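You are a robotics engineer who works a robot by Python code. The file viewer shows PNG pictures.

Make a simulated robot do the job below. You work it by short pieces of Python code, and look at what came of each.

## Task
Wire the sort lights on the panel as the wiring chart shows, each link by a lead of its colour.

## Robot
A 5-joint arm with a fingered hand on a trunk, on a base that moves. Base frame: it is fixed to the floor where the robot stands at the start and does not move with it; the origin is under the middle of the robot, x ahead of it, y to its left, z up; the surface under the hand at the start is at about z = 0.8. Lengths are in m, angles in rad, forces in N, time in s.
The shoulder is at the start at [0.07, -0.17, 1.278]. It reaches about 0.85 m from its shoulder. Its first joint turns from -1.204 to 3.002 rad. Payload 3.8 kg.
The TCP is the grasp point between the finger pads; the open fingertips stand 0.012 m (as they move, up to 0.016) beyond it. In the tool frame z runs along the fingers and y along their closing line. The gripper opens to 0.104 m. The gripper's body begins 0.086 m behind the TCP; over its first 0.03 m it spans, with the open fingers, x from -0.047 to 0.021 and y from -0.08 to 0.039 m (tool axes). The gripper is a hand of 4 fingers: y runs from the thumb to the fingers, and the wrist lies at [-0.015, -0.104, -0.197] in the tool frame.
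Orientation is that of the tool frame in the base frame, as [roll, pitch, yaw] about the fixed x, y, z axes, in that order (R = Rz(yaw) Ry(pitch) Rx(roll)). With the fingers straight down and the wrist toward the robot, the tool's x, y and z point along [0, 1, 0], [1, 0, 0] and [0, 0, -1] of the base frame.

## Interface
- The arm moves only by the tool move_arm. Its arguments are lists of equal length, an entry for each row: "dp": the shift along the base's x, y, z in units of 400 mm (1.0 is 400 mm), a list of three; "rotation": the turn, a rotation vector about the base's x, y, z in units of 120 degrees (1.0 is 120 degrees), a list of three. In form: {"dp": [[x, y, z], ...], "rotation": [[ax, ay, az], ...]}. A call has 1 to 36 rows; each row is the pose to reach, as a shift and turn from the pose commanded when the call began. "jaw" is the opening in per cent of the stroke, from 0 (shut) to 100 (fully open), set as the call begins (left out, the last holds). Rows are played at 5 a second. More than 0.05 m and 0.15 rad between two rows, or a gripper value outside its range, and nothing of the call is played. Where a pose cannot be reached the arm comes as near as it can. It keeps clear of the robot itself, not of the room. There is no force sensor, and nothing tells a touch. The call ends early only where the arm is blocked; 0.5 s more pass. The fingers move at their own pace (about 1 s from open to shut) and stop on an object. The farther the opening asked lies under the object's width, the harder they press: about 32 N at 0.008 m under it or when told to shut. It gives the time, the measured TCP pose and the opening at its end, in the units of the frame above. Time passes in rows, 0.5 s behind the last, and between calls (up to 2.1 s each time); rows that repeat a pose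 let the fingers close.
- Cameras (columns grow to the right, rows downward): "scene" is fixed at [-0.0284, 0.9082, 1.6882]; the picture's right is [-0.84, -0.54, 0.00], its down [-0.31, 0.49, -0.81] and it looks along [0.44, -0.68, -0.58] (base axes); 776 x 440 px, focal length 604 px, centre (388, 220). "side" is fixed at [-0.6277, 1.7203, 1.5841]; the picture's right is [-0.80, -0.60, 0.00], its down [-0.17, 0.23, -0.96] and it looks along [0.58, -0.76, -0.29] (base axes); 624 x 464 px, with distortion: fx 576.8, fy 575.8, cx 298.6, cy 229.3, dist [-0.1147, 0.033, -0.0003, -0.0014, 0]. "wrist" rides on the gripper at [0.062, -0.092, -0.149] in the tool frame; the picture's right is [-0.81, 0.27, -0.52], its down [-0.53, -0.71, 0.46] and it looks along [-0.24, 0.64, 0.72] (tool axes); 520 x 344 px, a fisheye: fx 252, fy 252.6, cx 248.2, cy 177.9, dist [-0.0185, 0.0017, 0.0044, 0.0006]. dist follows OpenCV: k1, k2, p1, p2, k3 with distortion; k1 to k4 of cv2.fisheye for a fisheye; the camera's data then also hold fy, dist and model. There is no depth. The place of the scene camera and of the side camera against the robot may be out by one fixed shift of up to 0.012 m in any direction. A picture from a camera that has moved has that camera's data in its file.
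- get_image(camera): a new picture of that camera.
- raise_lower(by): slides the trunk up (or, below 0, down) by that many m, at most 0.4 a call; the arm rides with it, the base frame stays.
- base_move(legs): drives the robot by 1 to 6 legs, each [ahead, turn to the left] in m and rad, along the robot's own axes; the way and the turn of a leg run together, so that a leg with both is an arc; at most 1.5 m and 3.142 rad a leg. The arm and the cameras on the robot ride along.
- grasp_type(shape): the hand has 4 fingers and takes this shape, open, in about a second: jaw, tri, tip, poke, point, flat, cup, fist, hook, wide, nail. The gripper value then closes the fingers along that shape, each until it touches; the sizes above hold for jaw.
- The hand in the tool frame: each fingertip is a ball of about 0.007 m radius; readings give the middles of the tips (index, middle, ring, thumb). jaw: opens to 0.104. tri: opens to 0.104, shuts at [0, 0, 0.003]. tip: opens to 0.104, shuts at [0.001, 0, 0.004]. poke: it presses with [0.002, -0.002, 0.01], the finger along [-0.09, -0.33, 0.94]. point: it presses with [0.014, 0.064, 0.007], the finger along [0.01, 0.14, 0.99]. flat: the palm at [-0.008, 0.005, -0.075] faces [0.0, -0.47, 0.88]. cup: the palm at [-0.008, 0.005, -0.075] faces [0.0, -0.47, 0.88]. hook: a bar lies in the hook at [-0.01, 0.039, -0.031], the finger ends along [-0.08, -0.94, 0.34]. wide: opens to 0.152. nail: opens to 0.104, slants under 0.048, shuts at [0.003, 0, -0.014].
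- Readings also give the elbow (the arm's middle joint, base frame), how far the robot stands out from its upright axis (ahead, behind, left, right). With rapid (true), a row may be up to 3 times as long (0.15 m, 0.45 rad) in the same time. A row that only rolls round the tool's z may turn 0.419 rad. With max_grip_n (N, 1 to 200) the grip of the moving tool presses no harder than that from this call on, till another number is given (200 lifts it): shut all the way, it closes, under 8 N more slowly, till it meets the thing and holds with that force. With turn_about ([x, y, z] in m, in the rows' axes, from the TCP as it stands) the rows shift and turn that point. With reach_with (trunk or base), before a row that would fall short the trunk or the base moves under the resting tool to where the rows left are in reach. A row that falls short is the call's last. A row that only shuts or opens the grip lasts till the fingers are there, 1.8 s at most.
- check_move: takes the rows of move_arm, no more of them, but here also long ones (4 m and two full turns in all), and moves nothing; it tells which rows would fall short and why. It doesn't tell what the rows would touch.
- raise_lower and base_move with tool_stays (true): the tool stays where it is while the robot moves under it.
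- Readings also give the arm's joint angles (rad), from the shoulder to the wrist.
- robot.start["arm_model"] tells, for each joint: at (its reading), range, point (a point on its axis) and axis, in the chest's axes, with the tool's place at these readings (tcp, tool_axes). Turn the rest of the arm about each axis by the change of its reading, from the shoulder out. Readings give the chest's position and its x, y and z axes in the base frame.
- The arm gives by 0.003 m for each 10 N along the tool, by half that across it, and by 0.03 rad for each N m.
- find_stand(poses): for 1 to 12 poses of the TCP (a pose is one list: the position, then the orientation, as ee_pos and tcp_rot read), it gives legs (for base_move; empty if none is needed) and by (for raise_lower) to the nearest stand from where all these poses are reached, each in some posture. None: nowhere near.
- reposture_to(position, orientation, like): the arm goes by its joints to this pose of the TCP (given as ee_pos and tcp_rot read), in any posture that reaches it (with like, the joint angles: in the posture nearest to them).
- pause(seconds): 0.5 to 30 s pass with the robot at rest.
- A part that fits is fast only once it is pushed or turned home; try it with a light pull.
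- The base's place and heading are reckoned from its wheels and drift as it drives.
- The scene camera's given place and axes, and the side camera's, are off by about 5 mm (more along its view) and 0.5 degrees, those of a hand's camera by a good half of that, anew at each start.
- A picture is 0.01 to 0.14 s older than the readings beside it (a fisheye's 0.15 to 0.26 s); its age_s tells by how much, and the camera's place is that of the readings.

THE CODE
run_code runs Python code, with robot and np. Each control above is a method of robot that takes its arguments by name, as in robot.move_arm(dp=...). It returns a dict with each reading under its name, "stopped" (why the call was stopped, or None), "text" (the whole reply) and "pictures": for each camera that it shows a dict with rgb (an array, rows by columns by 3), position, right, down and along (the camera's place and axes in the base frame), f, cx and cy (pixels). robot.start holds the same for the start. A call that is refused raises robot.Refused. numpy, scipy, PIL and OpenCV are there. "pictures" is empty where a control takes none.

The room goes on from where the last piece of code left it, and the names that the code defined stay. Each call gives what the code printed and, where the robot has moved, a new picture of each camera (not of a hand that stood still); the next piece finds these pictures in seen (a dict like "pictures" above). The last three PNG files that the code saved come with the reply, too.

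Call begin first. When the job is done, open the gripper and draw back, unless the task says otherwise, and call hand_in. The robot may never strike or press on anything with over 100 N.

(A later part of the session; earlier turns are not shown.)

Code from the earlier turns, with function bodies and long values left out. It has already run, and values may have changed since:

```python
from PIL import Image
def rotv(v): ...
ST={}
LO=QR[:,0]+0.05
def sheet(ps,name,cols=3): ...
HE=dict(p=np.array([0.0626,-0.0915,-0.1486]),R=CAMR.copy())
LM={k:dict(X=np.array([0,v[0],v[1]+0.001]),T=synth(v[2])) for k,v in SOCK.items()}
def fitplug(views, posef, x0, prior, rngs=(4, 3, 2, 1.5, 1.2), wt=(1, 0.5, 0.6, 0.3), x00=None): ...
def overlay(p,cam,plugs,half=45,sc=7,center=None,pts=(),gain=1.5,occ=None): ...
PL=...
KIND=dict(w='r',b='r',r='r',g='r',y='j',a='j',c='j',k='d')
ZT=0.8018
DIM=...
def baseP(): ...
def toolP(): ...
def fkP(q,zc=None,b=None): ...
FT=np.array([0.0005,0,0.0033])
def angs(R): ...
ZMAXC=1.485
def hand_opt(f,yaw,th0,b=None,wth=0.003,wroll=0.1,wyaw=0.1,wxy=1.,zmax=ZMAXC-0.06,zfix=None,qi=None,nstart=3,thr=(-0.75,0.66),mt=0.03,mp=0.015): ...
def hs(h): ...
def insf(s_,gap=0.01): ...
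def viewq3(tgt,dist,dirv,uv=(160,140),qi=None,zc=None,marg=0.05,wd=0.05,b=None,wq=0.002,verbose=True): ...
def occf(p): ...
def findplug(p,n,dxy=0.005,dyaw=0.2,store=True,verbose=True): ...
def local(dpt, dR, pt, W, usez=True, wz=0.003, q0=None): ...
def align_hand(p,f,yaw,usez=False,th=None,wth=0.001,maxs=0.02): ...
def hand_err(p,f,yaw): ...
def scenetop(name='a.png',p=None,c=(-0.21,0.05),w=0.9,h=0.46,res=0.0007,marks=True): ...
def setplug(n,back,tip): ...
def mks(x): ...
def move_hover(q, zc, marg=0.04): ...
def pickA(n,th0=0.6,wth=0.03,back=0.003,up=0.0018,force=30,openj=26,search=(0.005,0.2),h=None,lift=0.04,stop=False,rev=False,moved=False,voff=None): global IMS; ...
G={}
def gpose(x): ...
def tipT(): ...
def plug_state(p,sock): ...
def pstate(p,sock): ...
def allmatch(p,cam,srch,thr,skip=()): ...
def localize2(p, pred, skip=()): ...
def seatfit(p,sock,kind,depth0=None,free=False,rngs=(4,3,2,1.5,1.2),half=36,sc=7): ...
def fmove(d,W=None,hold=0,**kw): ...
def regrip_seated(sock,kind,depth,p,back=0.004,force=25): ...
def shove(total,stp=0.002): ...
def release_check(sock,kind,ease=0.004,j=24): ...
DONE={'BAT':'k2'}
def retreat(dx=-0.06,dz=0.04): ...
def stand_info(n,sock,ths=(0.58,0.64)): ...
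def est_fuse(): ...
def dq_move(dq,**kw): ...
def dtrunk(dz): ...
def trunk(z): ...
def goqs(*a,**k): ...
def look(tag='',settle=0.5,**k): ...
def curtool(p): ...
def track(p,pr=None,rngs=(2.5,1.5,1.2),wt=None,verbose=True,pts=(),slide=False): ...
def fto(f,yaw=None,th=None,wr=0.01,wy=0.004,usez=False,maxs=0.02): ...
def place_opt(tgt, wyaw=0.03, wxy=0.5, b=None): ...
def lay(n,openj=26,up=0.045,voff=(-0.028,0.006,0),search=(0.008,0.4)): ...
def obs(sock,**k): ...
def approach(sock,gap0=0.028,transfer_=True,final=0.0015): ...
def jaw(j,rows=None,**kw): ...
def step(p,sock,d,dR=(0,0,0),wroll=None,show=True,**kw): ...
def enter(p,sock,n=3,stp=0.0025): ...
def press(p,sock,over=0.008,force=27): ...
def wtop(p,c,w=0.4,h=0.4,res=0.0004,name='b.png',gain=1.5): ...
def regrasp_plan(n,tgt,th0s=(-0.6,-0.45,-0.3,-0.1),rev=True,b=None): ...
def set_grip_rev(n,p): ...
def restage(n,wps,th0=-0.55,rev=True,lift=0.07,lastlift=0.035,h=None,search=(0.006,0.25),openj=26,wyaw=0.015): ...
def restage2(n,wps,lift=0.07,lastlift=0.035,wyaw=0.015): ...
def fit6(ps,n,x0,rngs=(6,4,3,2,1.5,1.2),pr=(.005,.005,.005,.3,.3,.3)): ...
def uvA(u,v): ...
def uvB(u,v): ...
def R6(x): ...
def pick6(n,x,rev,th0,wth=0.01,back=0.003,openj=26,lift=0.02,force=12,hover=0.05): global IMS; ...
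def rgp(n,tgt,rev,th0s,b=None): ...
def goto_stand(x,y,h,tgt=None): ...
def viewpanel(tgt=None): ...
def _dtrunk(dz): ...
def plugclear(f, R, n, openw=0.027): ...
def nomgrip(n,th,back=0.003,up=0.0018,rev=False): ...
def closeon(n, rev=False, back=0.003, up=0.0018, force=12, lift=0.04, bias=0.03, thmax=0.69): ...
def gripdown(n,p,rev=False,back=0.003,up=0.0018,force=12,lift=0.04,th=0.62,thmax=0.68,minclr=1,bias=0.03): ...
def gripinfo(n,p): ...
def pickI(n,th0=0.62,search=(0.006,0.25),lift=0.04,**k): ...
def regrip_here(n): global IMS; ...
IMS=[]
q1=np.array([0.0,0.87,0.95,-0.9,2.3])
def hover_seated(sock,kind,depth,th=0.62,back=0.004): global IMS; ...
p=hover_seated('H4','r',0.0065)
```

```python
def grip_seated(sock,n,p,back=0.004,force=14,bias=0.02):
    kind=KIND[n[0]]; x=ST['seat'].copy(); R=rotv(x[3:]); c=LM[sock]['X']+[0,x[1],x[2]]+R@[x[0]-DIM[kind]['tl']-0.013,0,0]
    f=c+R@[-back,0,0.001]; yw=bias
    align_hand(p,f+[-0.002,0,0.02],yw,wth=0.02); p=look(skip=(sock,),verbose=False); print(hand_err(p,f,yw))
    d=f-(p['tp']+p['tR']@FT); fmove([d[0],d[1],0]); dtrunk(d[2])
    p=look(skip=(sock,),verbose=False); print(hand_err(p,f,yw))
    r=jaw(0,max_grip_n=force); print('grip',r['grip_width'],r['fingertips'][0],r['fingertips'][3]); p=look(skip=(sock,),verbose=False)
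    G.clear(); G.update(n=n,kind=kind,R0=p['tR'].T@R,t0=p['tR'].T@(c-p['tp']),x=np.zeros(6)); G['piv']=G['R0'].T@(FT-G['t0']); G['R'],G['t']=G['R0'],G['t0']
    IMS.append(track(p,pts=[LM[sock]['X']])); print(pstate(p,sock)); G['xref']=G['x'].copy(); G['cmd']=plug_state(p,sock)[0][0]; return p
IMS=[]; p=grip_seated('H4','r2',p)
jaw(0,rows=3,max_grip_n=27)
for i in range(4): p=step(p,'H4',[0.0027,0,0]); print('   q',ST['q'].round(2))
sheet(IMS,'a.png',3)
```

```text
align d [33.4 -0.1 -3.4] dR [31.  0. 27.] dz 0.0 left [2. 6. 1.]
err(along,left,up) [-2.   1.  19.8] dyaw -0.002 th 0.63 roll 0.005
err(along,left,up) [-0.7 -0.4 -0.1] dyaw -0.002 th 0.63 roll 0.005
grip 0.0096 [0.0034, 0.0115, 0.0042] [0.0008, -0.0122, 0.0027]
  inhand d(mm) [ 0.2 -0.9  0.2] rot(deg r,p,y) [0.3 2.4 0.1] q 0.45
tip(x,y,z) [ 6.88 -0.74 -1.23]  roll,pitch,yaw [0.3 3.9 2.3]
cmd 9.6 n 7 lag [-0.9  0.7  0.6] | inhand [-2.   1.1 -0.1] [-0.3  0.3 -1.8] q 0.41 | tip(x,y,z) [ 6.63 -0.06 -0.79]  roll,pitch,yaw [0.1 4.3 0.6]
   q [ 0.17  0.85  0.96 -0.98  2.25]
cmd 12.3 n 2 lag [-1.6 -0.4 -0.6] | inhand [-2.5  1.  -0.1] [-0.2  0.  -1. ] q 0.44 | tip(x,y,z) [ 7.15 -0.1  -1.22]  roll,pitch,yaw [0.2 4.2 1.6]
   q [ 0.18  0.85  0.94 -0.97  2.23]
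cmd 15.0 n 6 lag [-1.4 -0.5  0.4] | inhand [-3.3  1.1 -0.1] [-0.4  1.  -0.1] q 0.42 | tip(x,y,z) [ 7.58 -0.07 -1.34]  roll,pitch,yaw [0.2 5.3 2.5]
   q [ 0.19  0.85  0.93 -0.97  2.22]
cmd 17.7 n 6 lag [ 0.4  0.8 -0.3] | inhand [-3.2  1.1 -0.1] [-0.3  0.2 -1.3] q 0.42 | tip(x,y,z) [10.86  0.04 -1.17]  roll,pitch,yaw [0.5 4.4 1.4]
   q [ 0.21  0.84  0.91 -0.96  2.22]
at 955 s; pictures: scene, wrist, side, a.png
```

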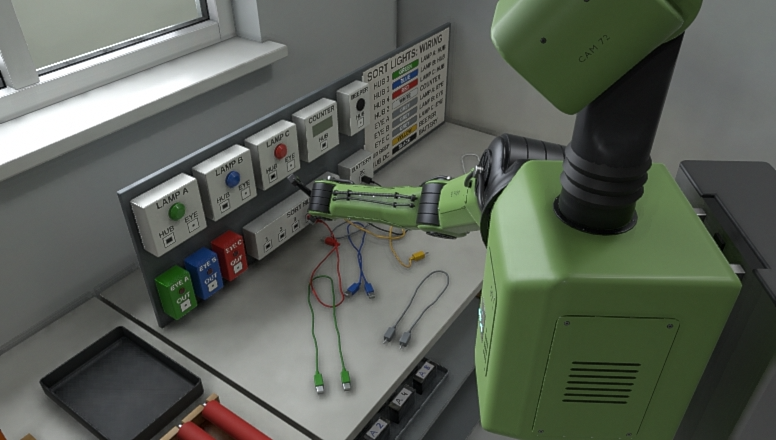

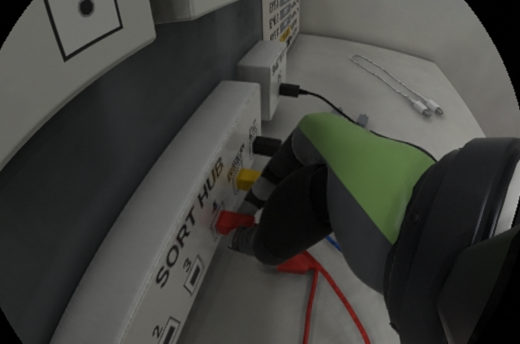

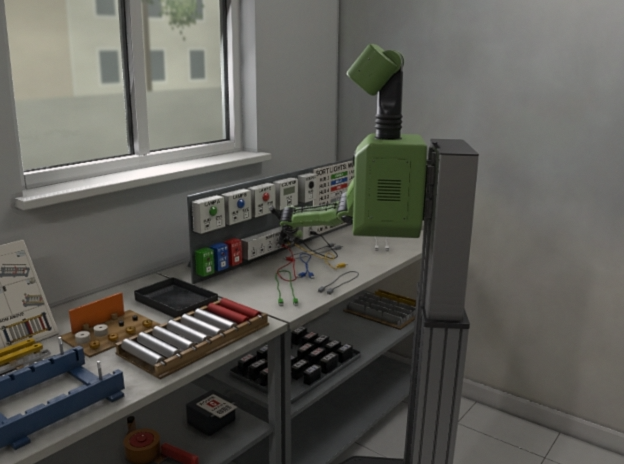

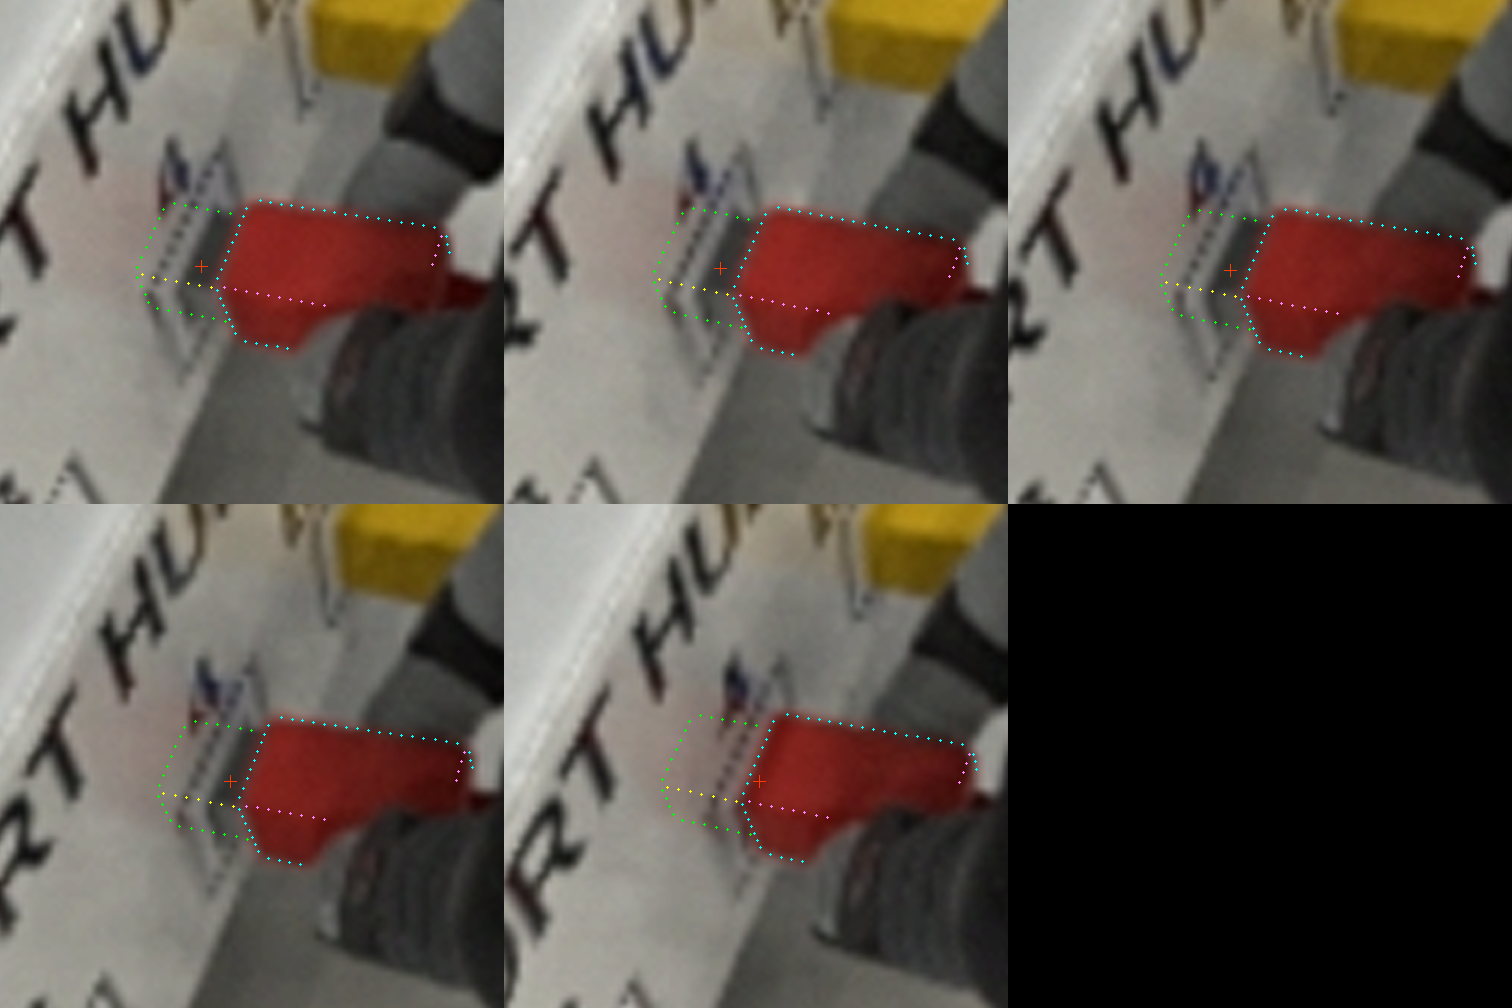

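```python
import io, contextlib
def seatfit2(p,sock,kind):
    tl=DIM[kind]['tl']; X=LM[sock]['X']; ps=p if isinstance(p,list) else [p]; best=None
    def posef(x,iv):
        R=rotv(x[3:]); return [(kind,DIM[kind],R,X+[0,x[1],x[2]]+R@[x[0]-tl-0.013,0,0])]
    for d0 in (tl-0.0007,tl-0.0035,tl-0.006):
        x,sd,q=fitplug([(a,a['P'],occf(a)) for a in ps],posef,[d0,0,0,0,0,0],[0.005,0.0003,0.0003,0.03 if kind=='r' else 0.2,0.03,0.03],rngs=(4,3,2,1.5,1.2),wt=(1,0.4,0,0))
        if best is None or q>best[1]+0.02: best=(x,q)
    x,q=best; ST['seat']=x
    print('seat',sock,'depth %.1f of %.1f (gap %.1f)'%(x[0]*1000,tl*1000,(tl-x[0])*1000),'yz',(x[1:3]*1000).round(1),'rpy',np.degrees(x[3:]).round(1),'q %.2f'%q)
    return [overlay(a,a['P'],posef(x,0),half=36,sc=7,occ=occf(a),gain=1.7) for a in ps]
def release_check(sock,kind,ease=0.004,j=24):
    if ease: fmove([-ease,0,0])
    jaw(j); fmove([-0.004,0,0]); dtrunk(0.02) if ST['cp'][2]<ZMAXC-0.021 else fmove([0,0,0.02]); fmove([-0.034,0,0]); p=look(skip=(sock,)); IMS.extend(seatfit2(p,sock,kind)); print('th %.2f'%angs(p['tR'])[1],'q',ST['q'].round(2)); return p
def press(p,sock,over=0.009,force=27,maxover=0.014):
    kind=G['kind']; jaw(0,rows=3,max_grip_n=force); home=DIM[kind]['tl']-0.0006; goal=home+over; n=int(np.ceil((goal-G['cmd'])/0.003)); d=(goal-G['cmd'])/n
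    for i in range(n+2):
        if i>=n and plug_state(p,sock)[0][0]>home-0.0015: break
        p=step(p,sock,[d if i<n else 0.002,0,0],show=(i>=n-2)); dx=G['x']-G['xref']
        if abs(dx[4])>0.2 or abs(dx[5])>0.2: print('STOP: plug turned'); return p
        if ST['q'][2]<0.45: print('STOP: elbow near straight'); return p
    p=release_check(sock,kind,0.0065); DONE[sock]=G['n']; PL.pop(G['n'],None); return p
IMS=[]; p=step(p,'H4',[0.003,0,0]); p=release_check('H4','r',0.0065); DONE['H4']='r2'; PL.pop('r2',None); sheet(IMS,'a.png',2)
```

```text
cmd 20.7 n 6 lag [-1.3 -0.2  0.2] | inhand [-5.   1.4 -0.1] [-0.7  0.3 -0.9] q 0.41 | tip(x,y,z) [10.73  0.3  -1.  ]  roll,pitch,yaw [0.3 4.7 1.9]
loc n=11 med=0.06 max=0.18 dcam [ 0.3 -1.   0.6] seg [-0.7705 -0.0343  0.0387]
seat H4 depth 11.2 of 12.0 (gap 0.8) yz [-0.1  0. ] rpy [-0.4  0.8  2.1] q 0.44
th 0.63 q [-0.01  0.9   1.17 -1.08  2.37]
at 961 s; pictures: scene, wrist, side, a.png
```

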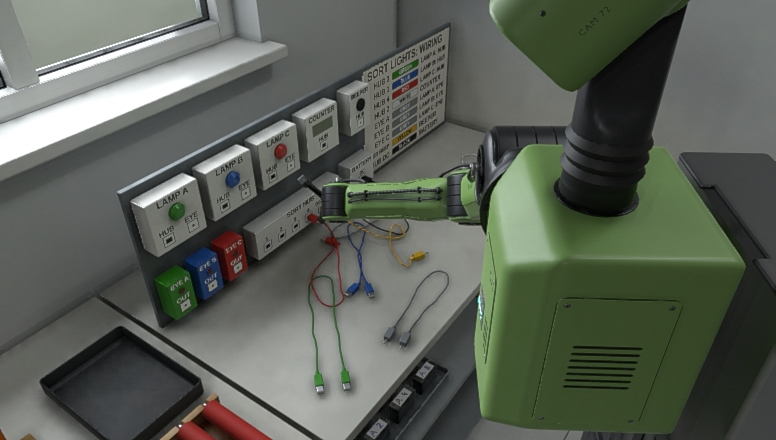

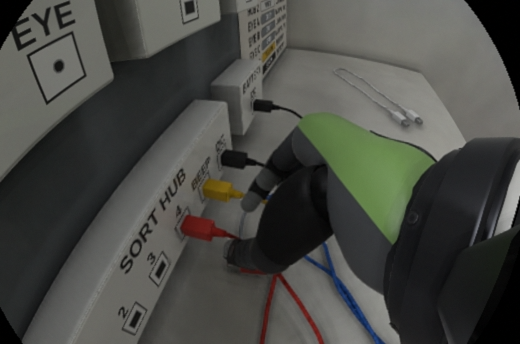

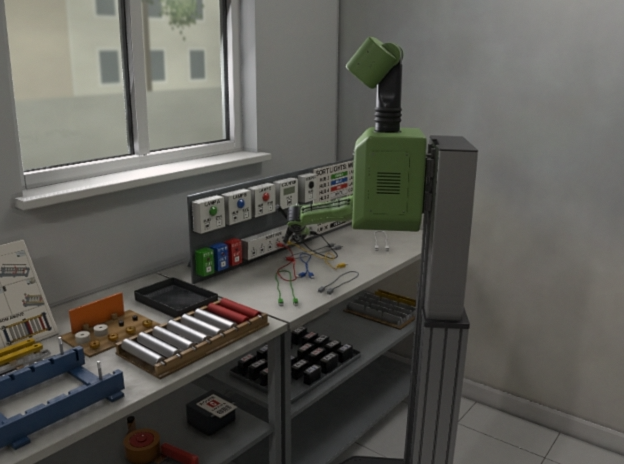

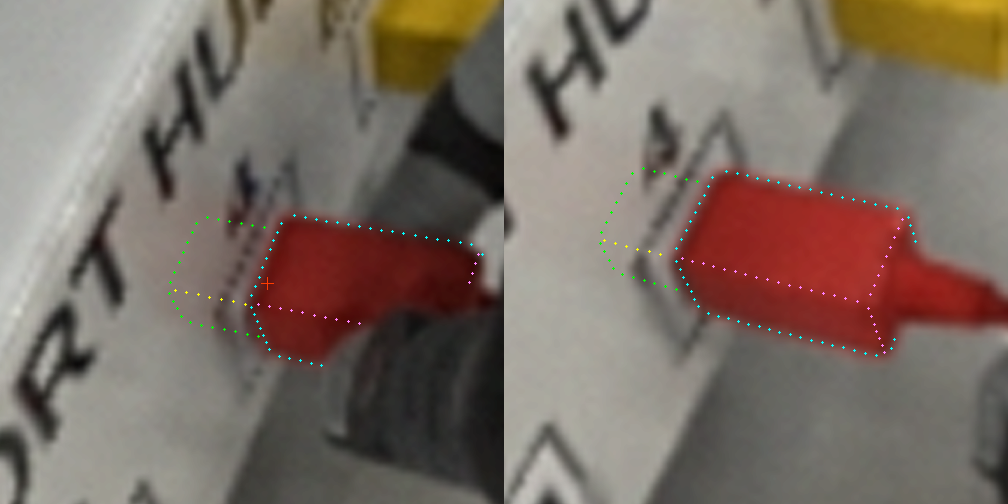

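```python
def survey(c,w=0.55,h=0.42,res=0.00055,dist=0.33,zc=None,dirv=(0.3,0.0,-1),uv=(170,120),qi=(-0.6,1.0,1.7,-0.8,2.6),scene=True):
    zc=max(1.40,ST['cp'][2]) if zc is None else zc
    q=viewq3([c[0],c[1],ZT],dist,dirv,uv=uv,qi=list(qi),zc=zc,marg=0.07); move_hover(q,zc,marg=0.05); p=look()
    if scene: scenetop()
    wtop(p,c,w,h,res); return p
dtrunk(0.06); fmove([-0.04,0,0],W=np.eye(3)*0.005)
p=survey((-0.19,0.14))
```

```text
view q [-1.1   1.21  1.99 -0.7   2.95] tcp [-0.347  0.157  0.893] cam [-0.368  0.167  1.077] pix [177. 127.] [(0.071, 'tip'), (0.326, 'tip'), (0.655, 'upper')]
loc n=9 med=0.04 max=0.05 dcam [ 0.  -0.   0.1] seg [-0.7705 -0.0344  0.0388]
at 969 s; pictures: scene, wrist, side, a.png, b.png
```

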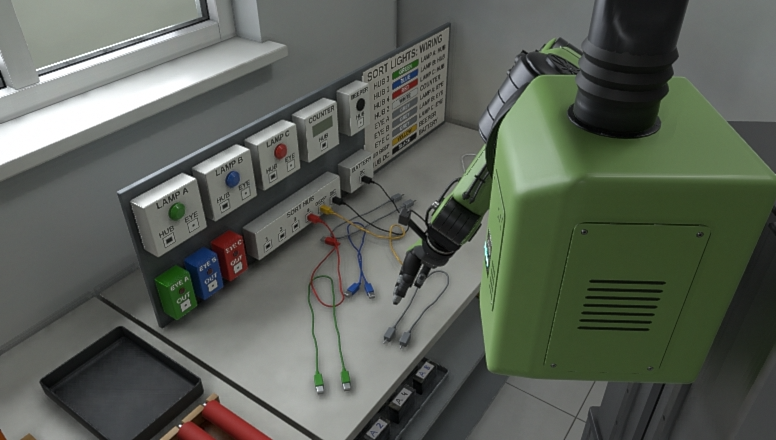

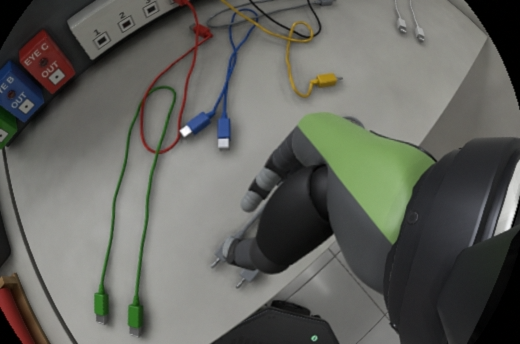

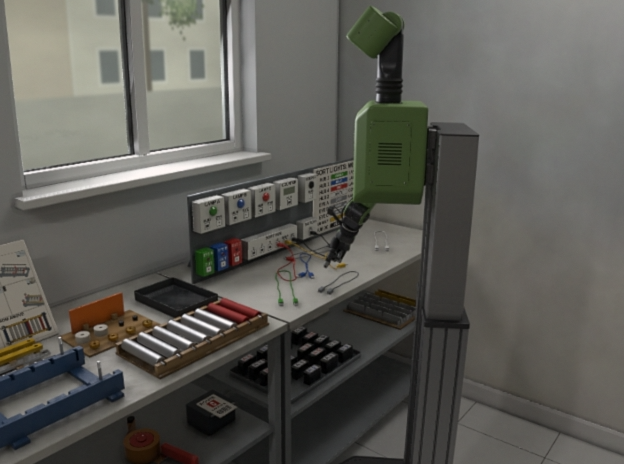

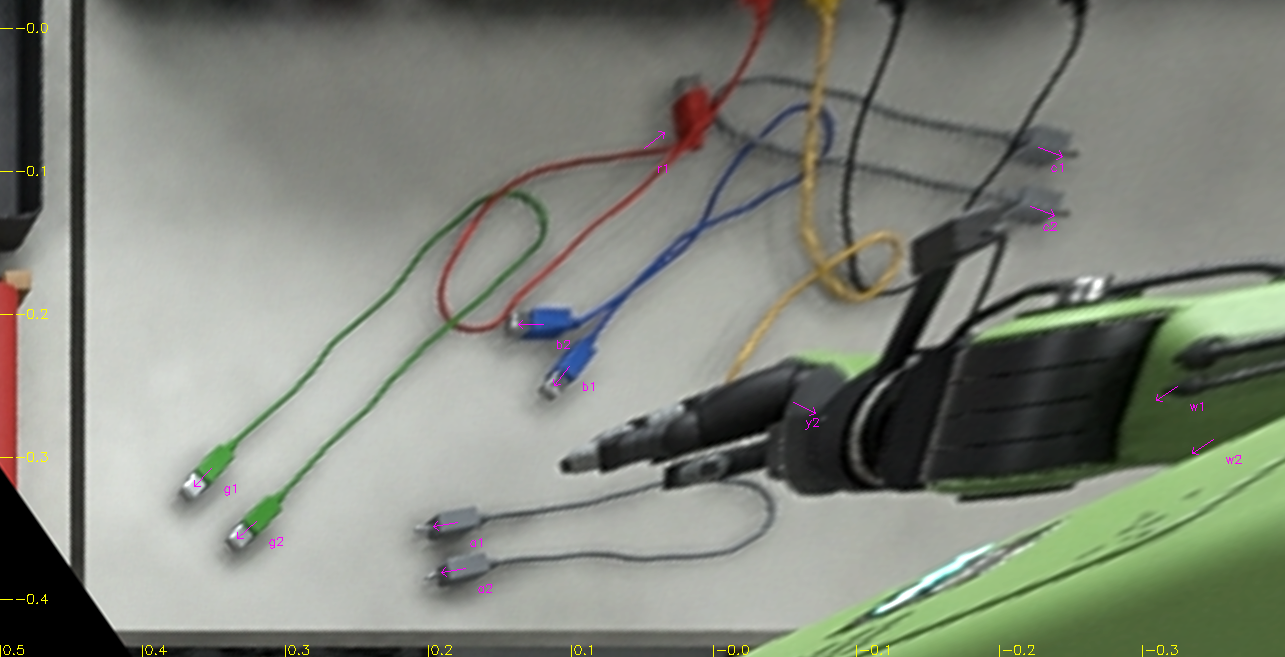

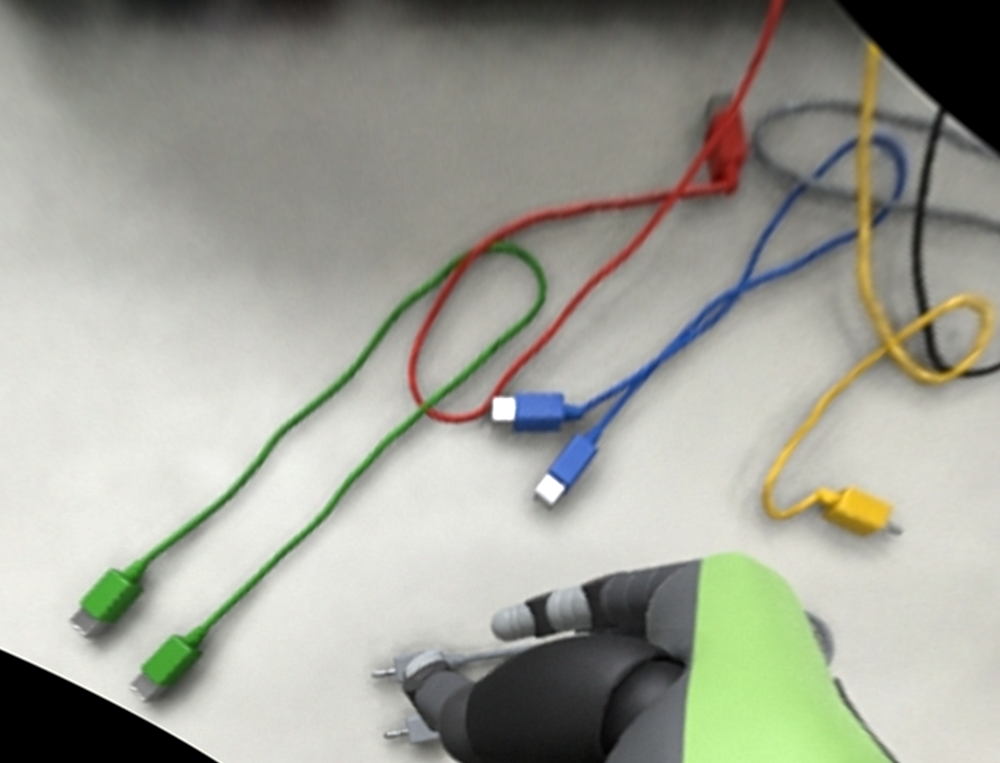

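```python
setplug('r1',(729,172),(721,100)); setplug('g1',(130,578),(80,628)); setplug('g2',(191,643),(141,693))
for n in ['g1','g2','b1','b2']: im=findplug(p,n,0.006,0.2)
PL['r1']=[-0.064,0.016,0.1]
p=pickA('r1',th0=0.58,force=12,stop=True,search=(0.01,0.3),openj=24,voff=np.array([-0.02,0.012,0.0]))
wtop(p,(-0.1,0.05),0.3,0.24,0.0003)
```

```text
r1 [-0.061  0.016  0.111]
g1 [-0.308  0.353  2.356]
g2 [-0.343  0.319  2.356]
g1 [-0.3081  0.3531  2.4119] moved [-0.5  0.1  3.2] score 10.3 q 0.55
g2 [-0.3436  0.32    2.3758] moved [-0.3  0.6  1.1] score 10.2 q 0.59
b1 [-0.2358  0.1014  2.4432] moved [ 0.4  0.  -3. ] score 9.6 q 0.55
b2 [-0.2071  0.1193  1.5729] moved [ 0.1 -0.1  0.1] score 9.8 q 0.59
pick r1 q [ 0.    0.83  1.01 -0.89  2.29] zc 1.316 err [-0. -0.  0.] dyaw 0.00 th 0.58 roll 0.00
loc n=12 med=0.06 max=0.18 dcam [-1.  -0.1  0.5] seg [-0.7706 -0.0345  0.0389]
r1 [-0.0609  0.0163  0.164 ] moved [3.1 0.3 3.7] score 8.5 q 0.44
at 974 s; pictures: scene, wrist, side, a.png, b.png
```

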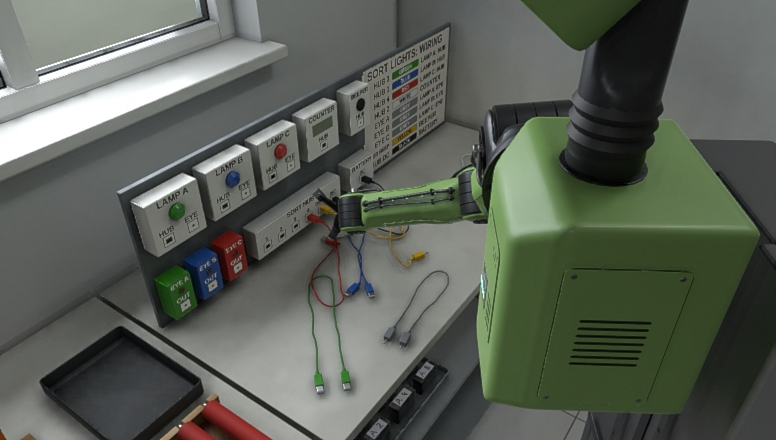

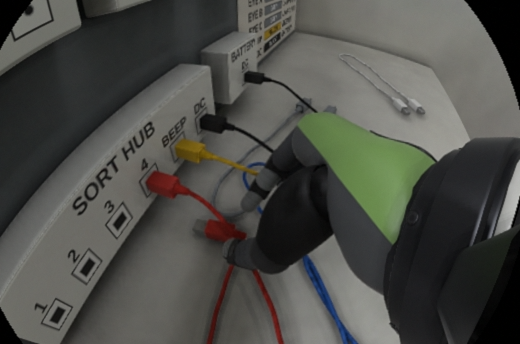

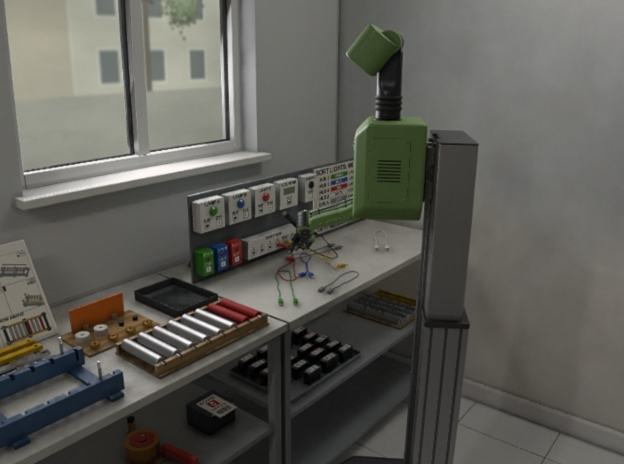

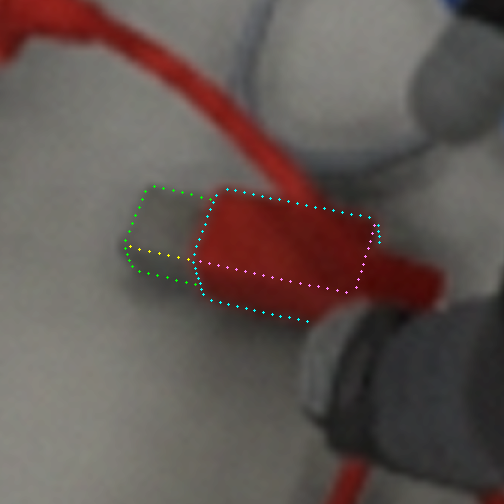

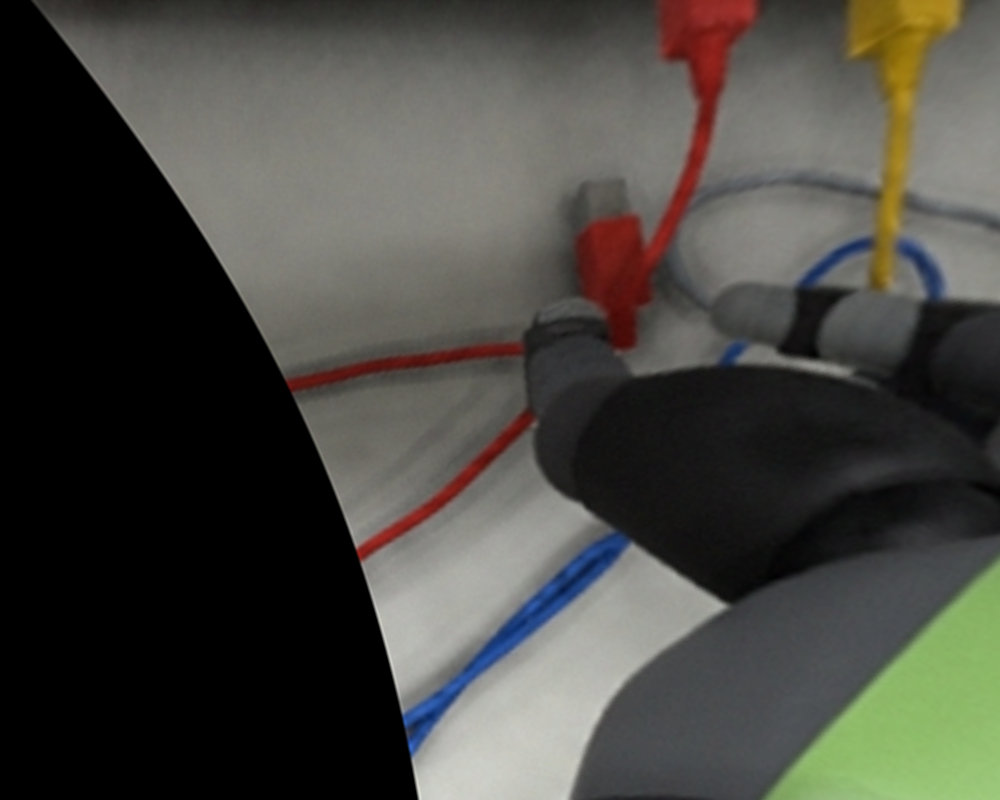

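```python
p=gripdown('r1',p,up=0.0035,lift=0.008,th=0.58,bias=0.0); gripinfo('r1',p)
y_,t_,r_=angs(toolP()[1])
fto([-0.07,0.065,ZT+0.02],yaw=0.0,th=t_,wr=0.02,wy=0.01,usez=True,maxs=0.008)
fto([-0.08,0.115,ZT+0.02],yaw=-0.1,th=t_,wr=0.02,wy=0.01,usez=True,maxs=0.008)
p=look(); wtop(p,(-0.12,0.11),0.36,0.28,0.0004)
```

```text
replan q [ 0.01  0.82  0.95 -0.79  2.24] zc 1.327 err [-0. -0.  0.] dyaw 0.00 th 0.58 roll 0.00
clear [(14, 'table')]
  align d [-0.8  0.8  0. ] dR [1. 0. 5.] dz 0.0 left [-1. -3. -0.]
err(along,left,up) [-0.  -0.7 20. ] dyaw 0.003 th 0.58 roll 0.000
r1 [-0.0599  0.015   0.2568] moved [ 1.  -1.3  5.3] score 0.0 q 0.44
err(along,left,up) [-0.7  1.7  1.5] dyaw -0.089 th 0.58 roll -0.002
  square: dz 13.5 left [-0.002 -0.    -0.   ]
r1 [-0.0583  0.0134  0.3881] moved [ 1.6 -1.6  7.5] score 0.0 q 0.43
refit rejected
err(along,left,up) [-0.5 -0.1  0.7] dyaw -0.001 th 0.58 roll -0.004
grip 0.0085 [0.0009, 0.0096, 0.0044] [0.0004, -0.0137, 0.0024]
r1 [-0.0592  0.0181  0.4353] moved [ 0.7  3.1 10.2] score 4.4 q 0.42
grip 0.0084
grip: pinch in plug frame [-5.2 -2.5  4.1] yaw in hand 0.174 q 0.48
  inhand d(mm) [ 0.1 -0.1 -0. ] rot(deg r,p,y) [-0.3  1.3  0. ] q 0.50
skew -0.175 pinch [-5.3 -2.5  4.2] th 0.61
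at [-0.074  0.064  0.822] [-0.    0.58  0.  ] q [-0.02  0.84  1.3  -1.23  2.38]
at [-0.083  0.115  0.823] [-0.09  0.58 -0.  ] q [ 0.04  0.84  1.56 -1.6   2.39]
loc n=11 med=0.06 max=0.25 dcam [ 0.4 -0.1  0.3] seg [-0.7708 -0.0352  0.0394]
at 1014 s; pictures: scene, wrist, side, b.png
```

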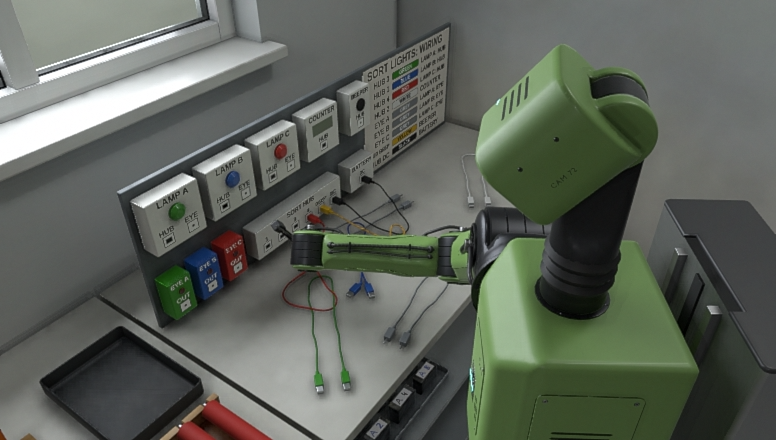

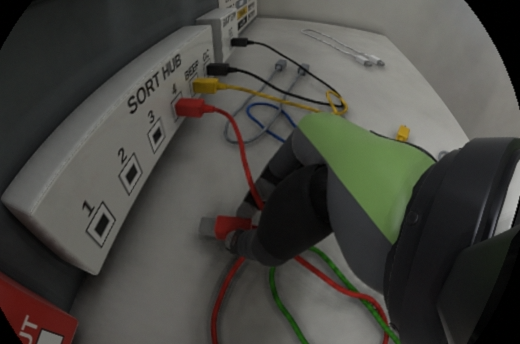

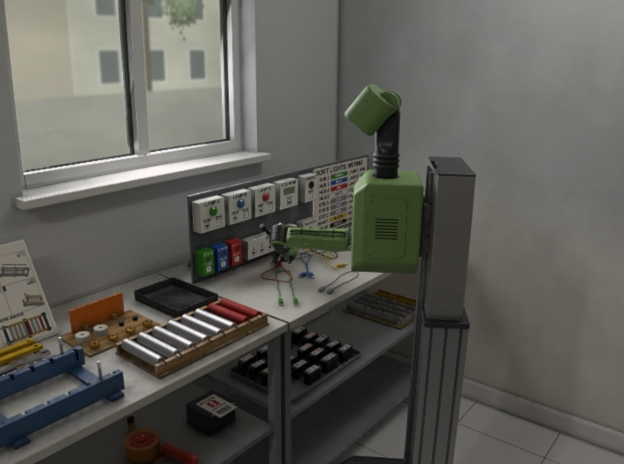

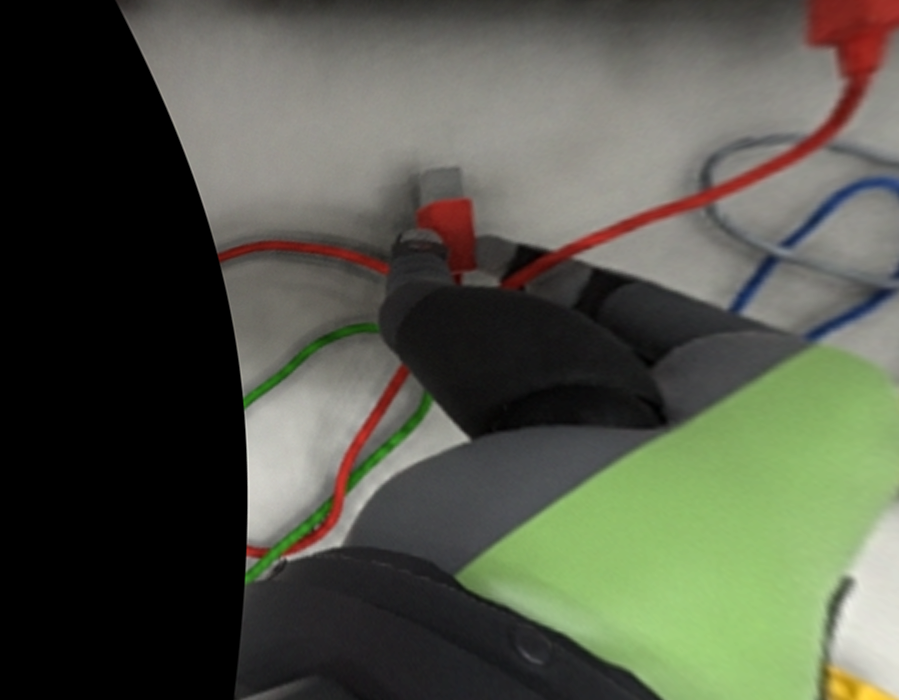

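```python
IMS=[]; p=lay('r1',openj=30,up=0.075,voff=(-0.02,-0.01,0),search=(0.012,0.7)); wtop(p,(-0.13,0.13),0.4,0.3,0.0004); scenetop()
```

```text
loc n=12 med=0.09 max=0.25 dcam [-0.8 -0.2  1.1] seg [-0.7709 -0.0347  0.0386]
r1 [-0.0706  0.1288 -0.6432] moved [  6.6  10.8 -41.7] score 5.6 q 0.15
at 1021 s; pictures: scene, wrist, side, b.png, a.png
```

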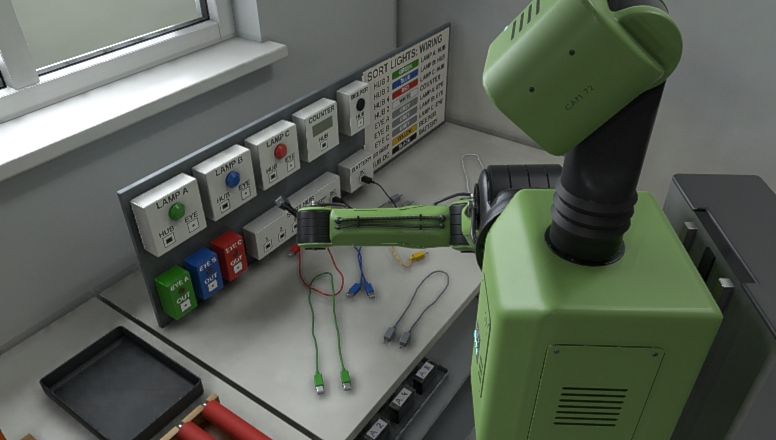

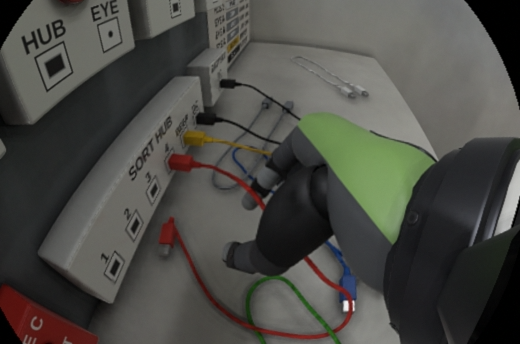

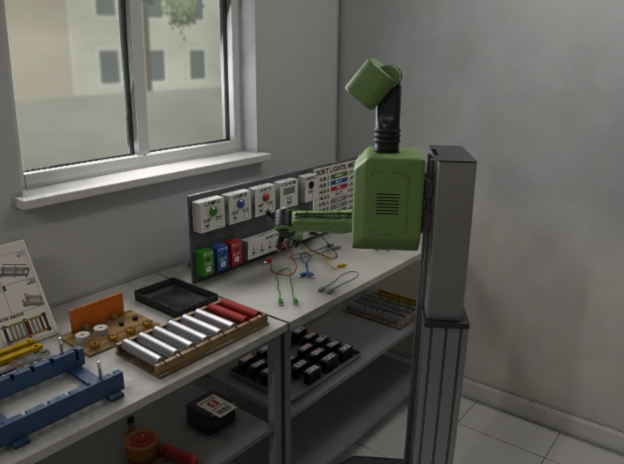

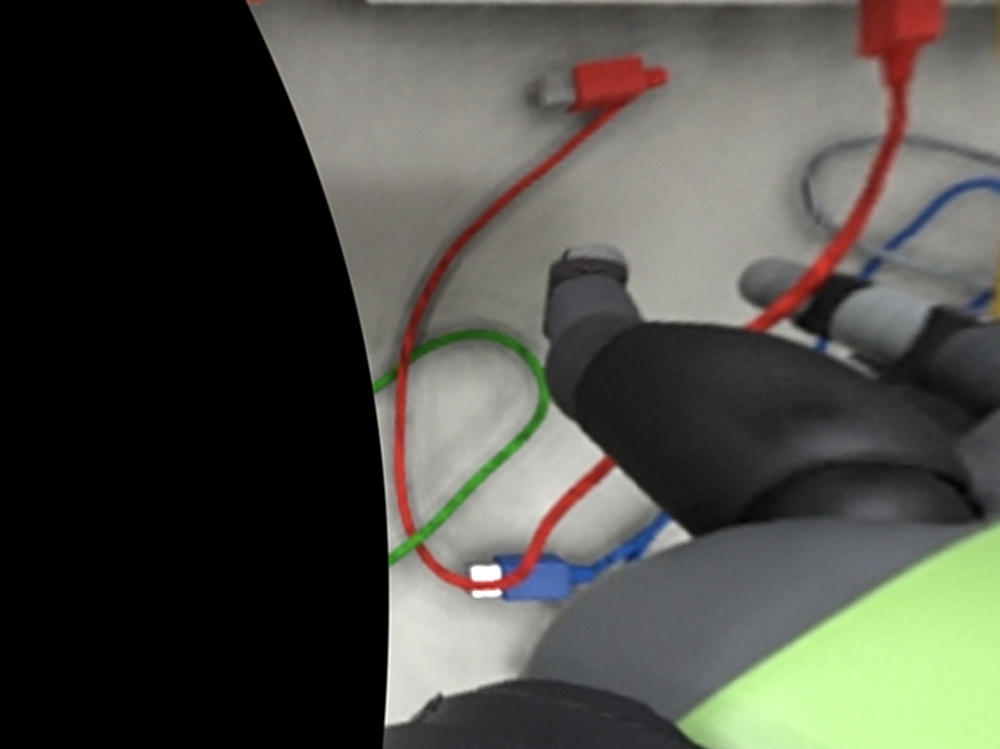

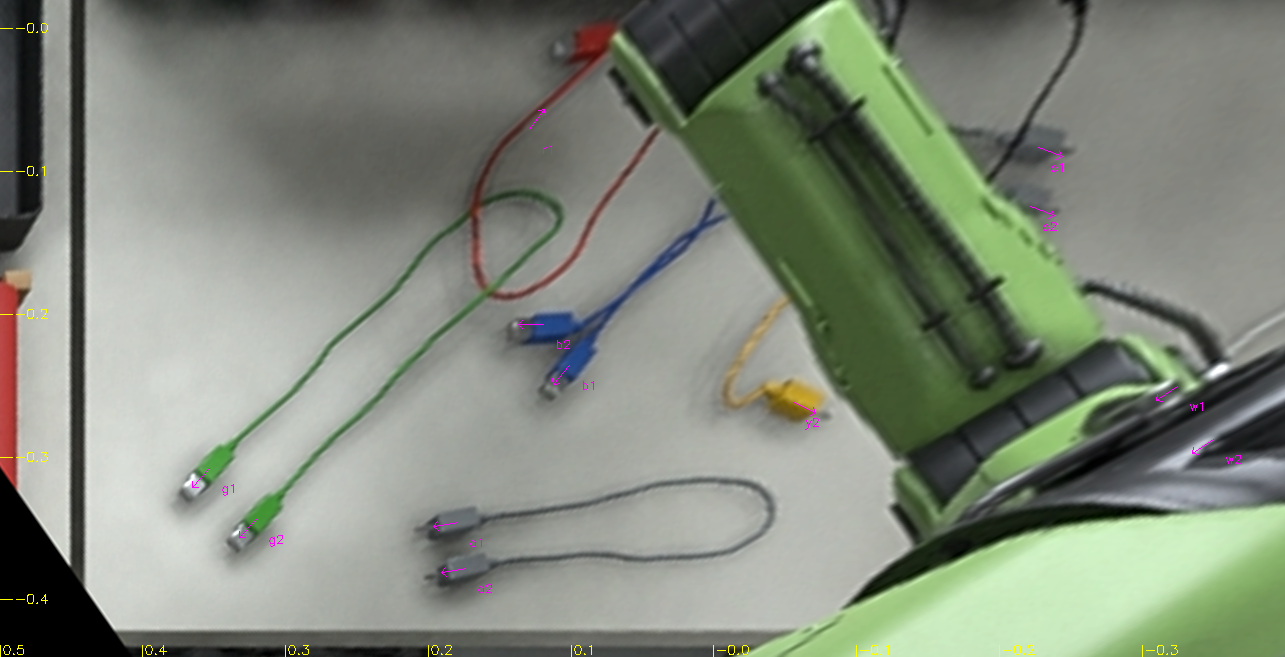

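```python
setplug('r1',(643,77),(540,91))
jaw(50); fmove([0,-0.03,0]); p=look(verbose=False); a=p['rgb'].copy()
dtrunk(0.05); p=look(); Image.fromarray(np.hstack([a,p['rgb']])).resize((1560,516),Image.BICUBIC).save('a.png'); wtop(p,(-0.13,0.13),0.4,0.3,0.0004)
```

```text
r1 [-0.038  0.08   1.706]
loc n=18 med=0.09 max=0.28 dcam [-0.6  0.6  0.7] seg [-0.7711 -0.0348  0.0388]
at 1025 s; pictures: scene, wrist, side, a.png, b.png
```

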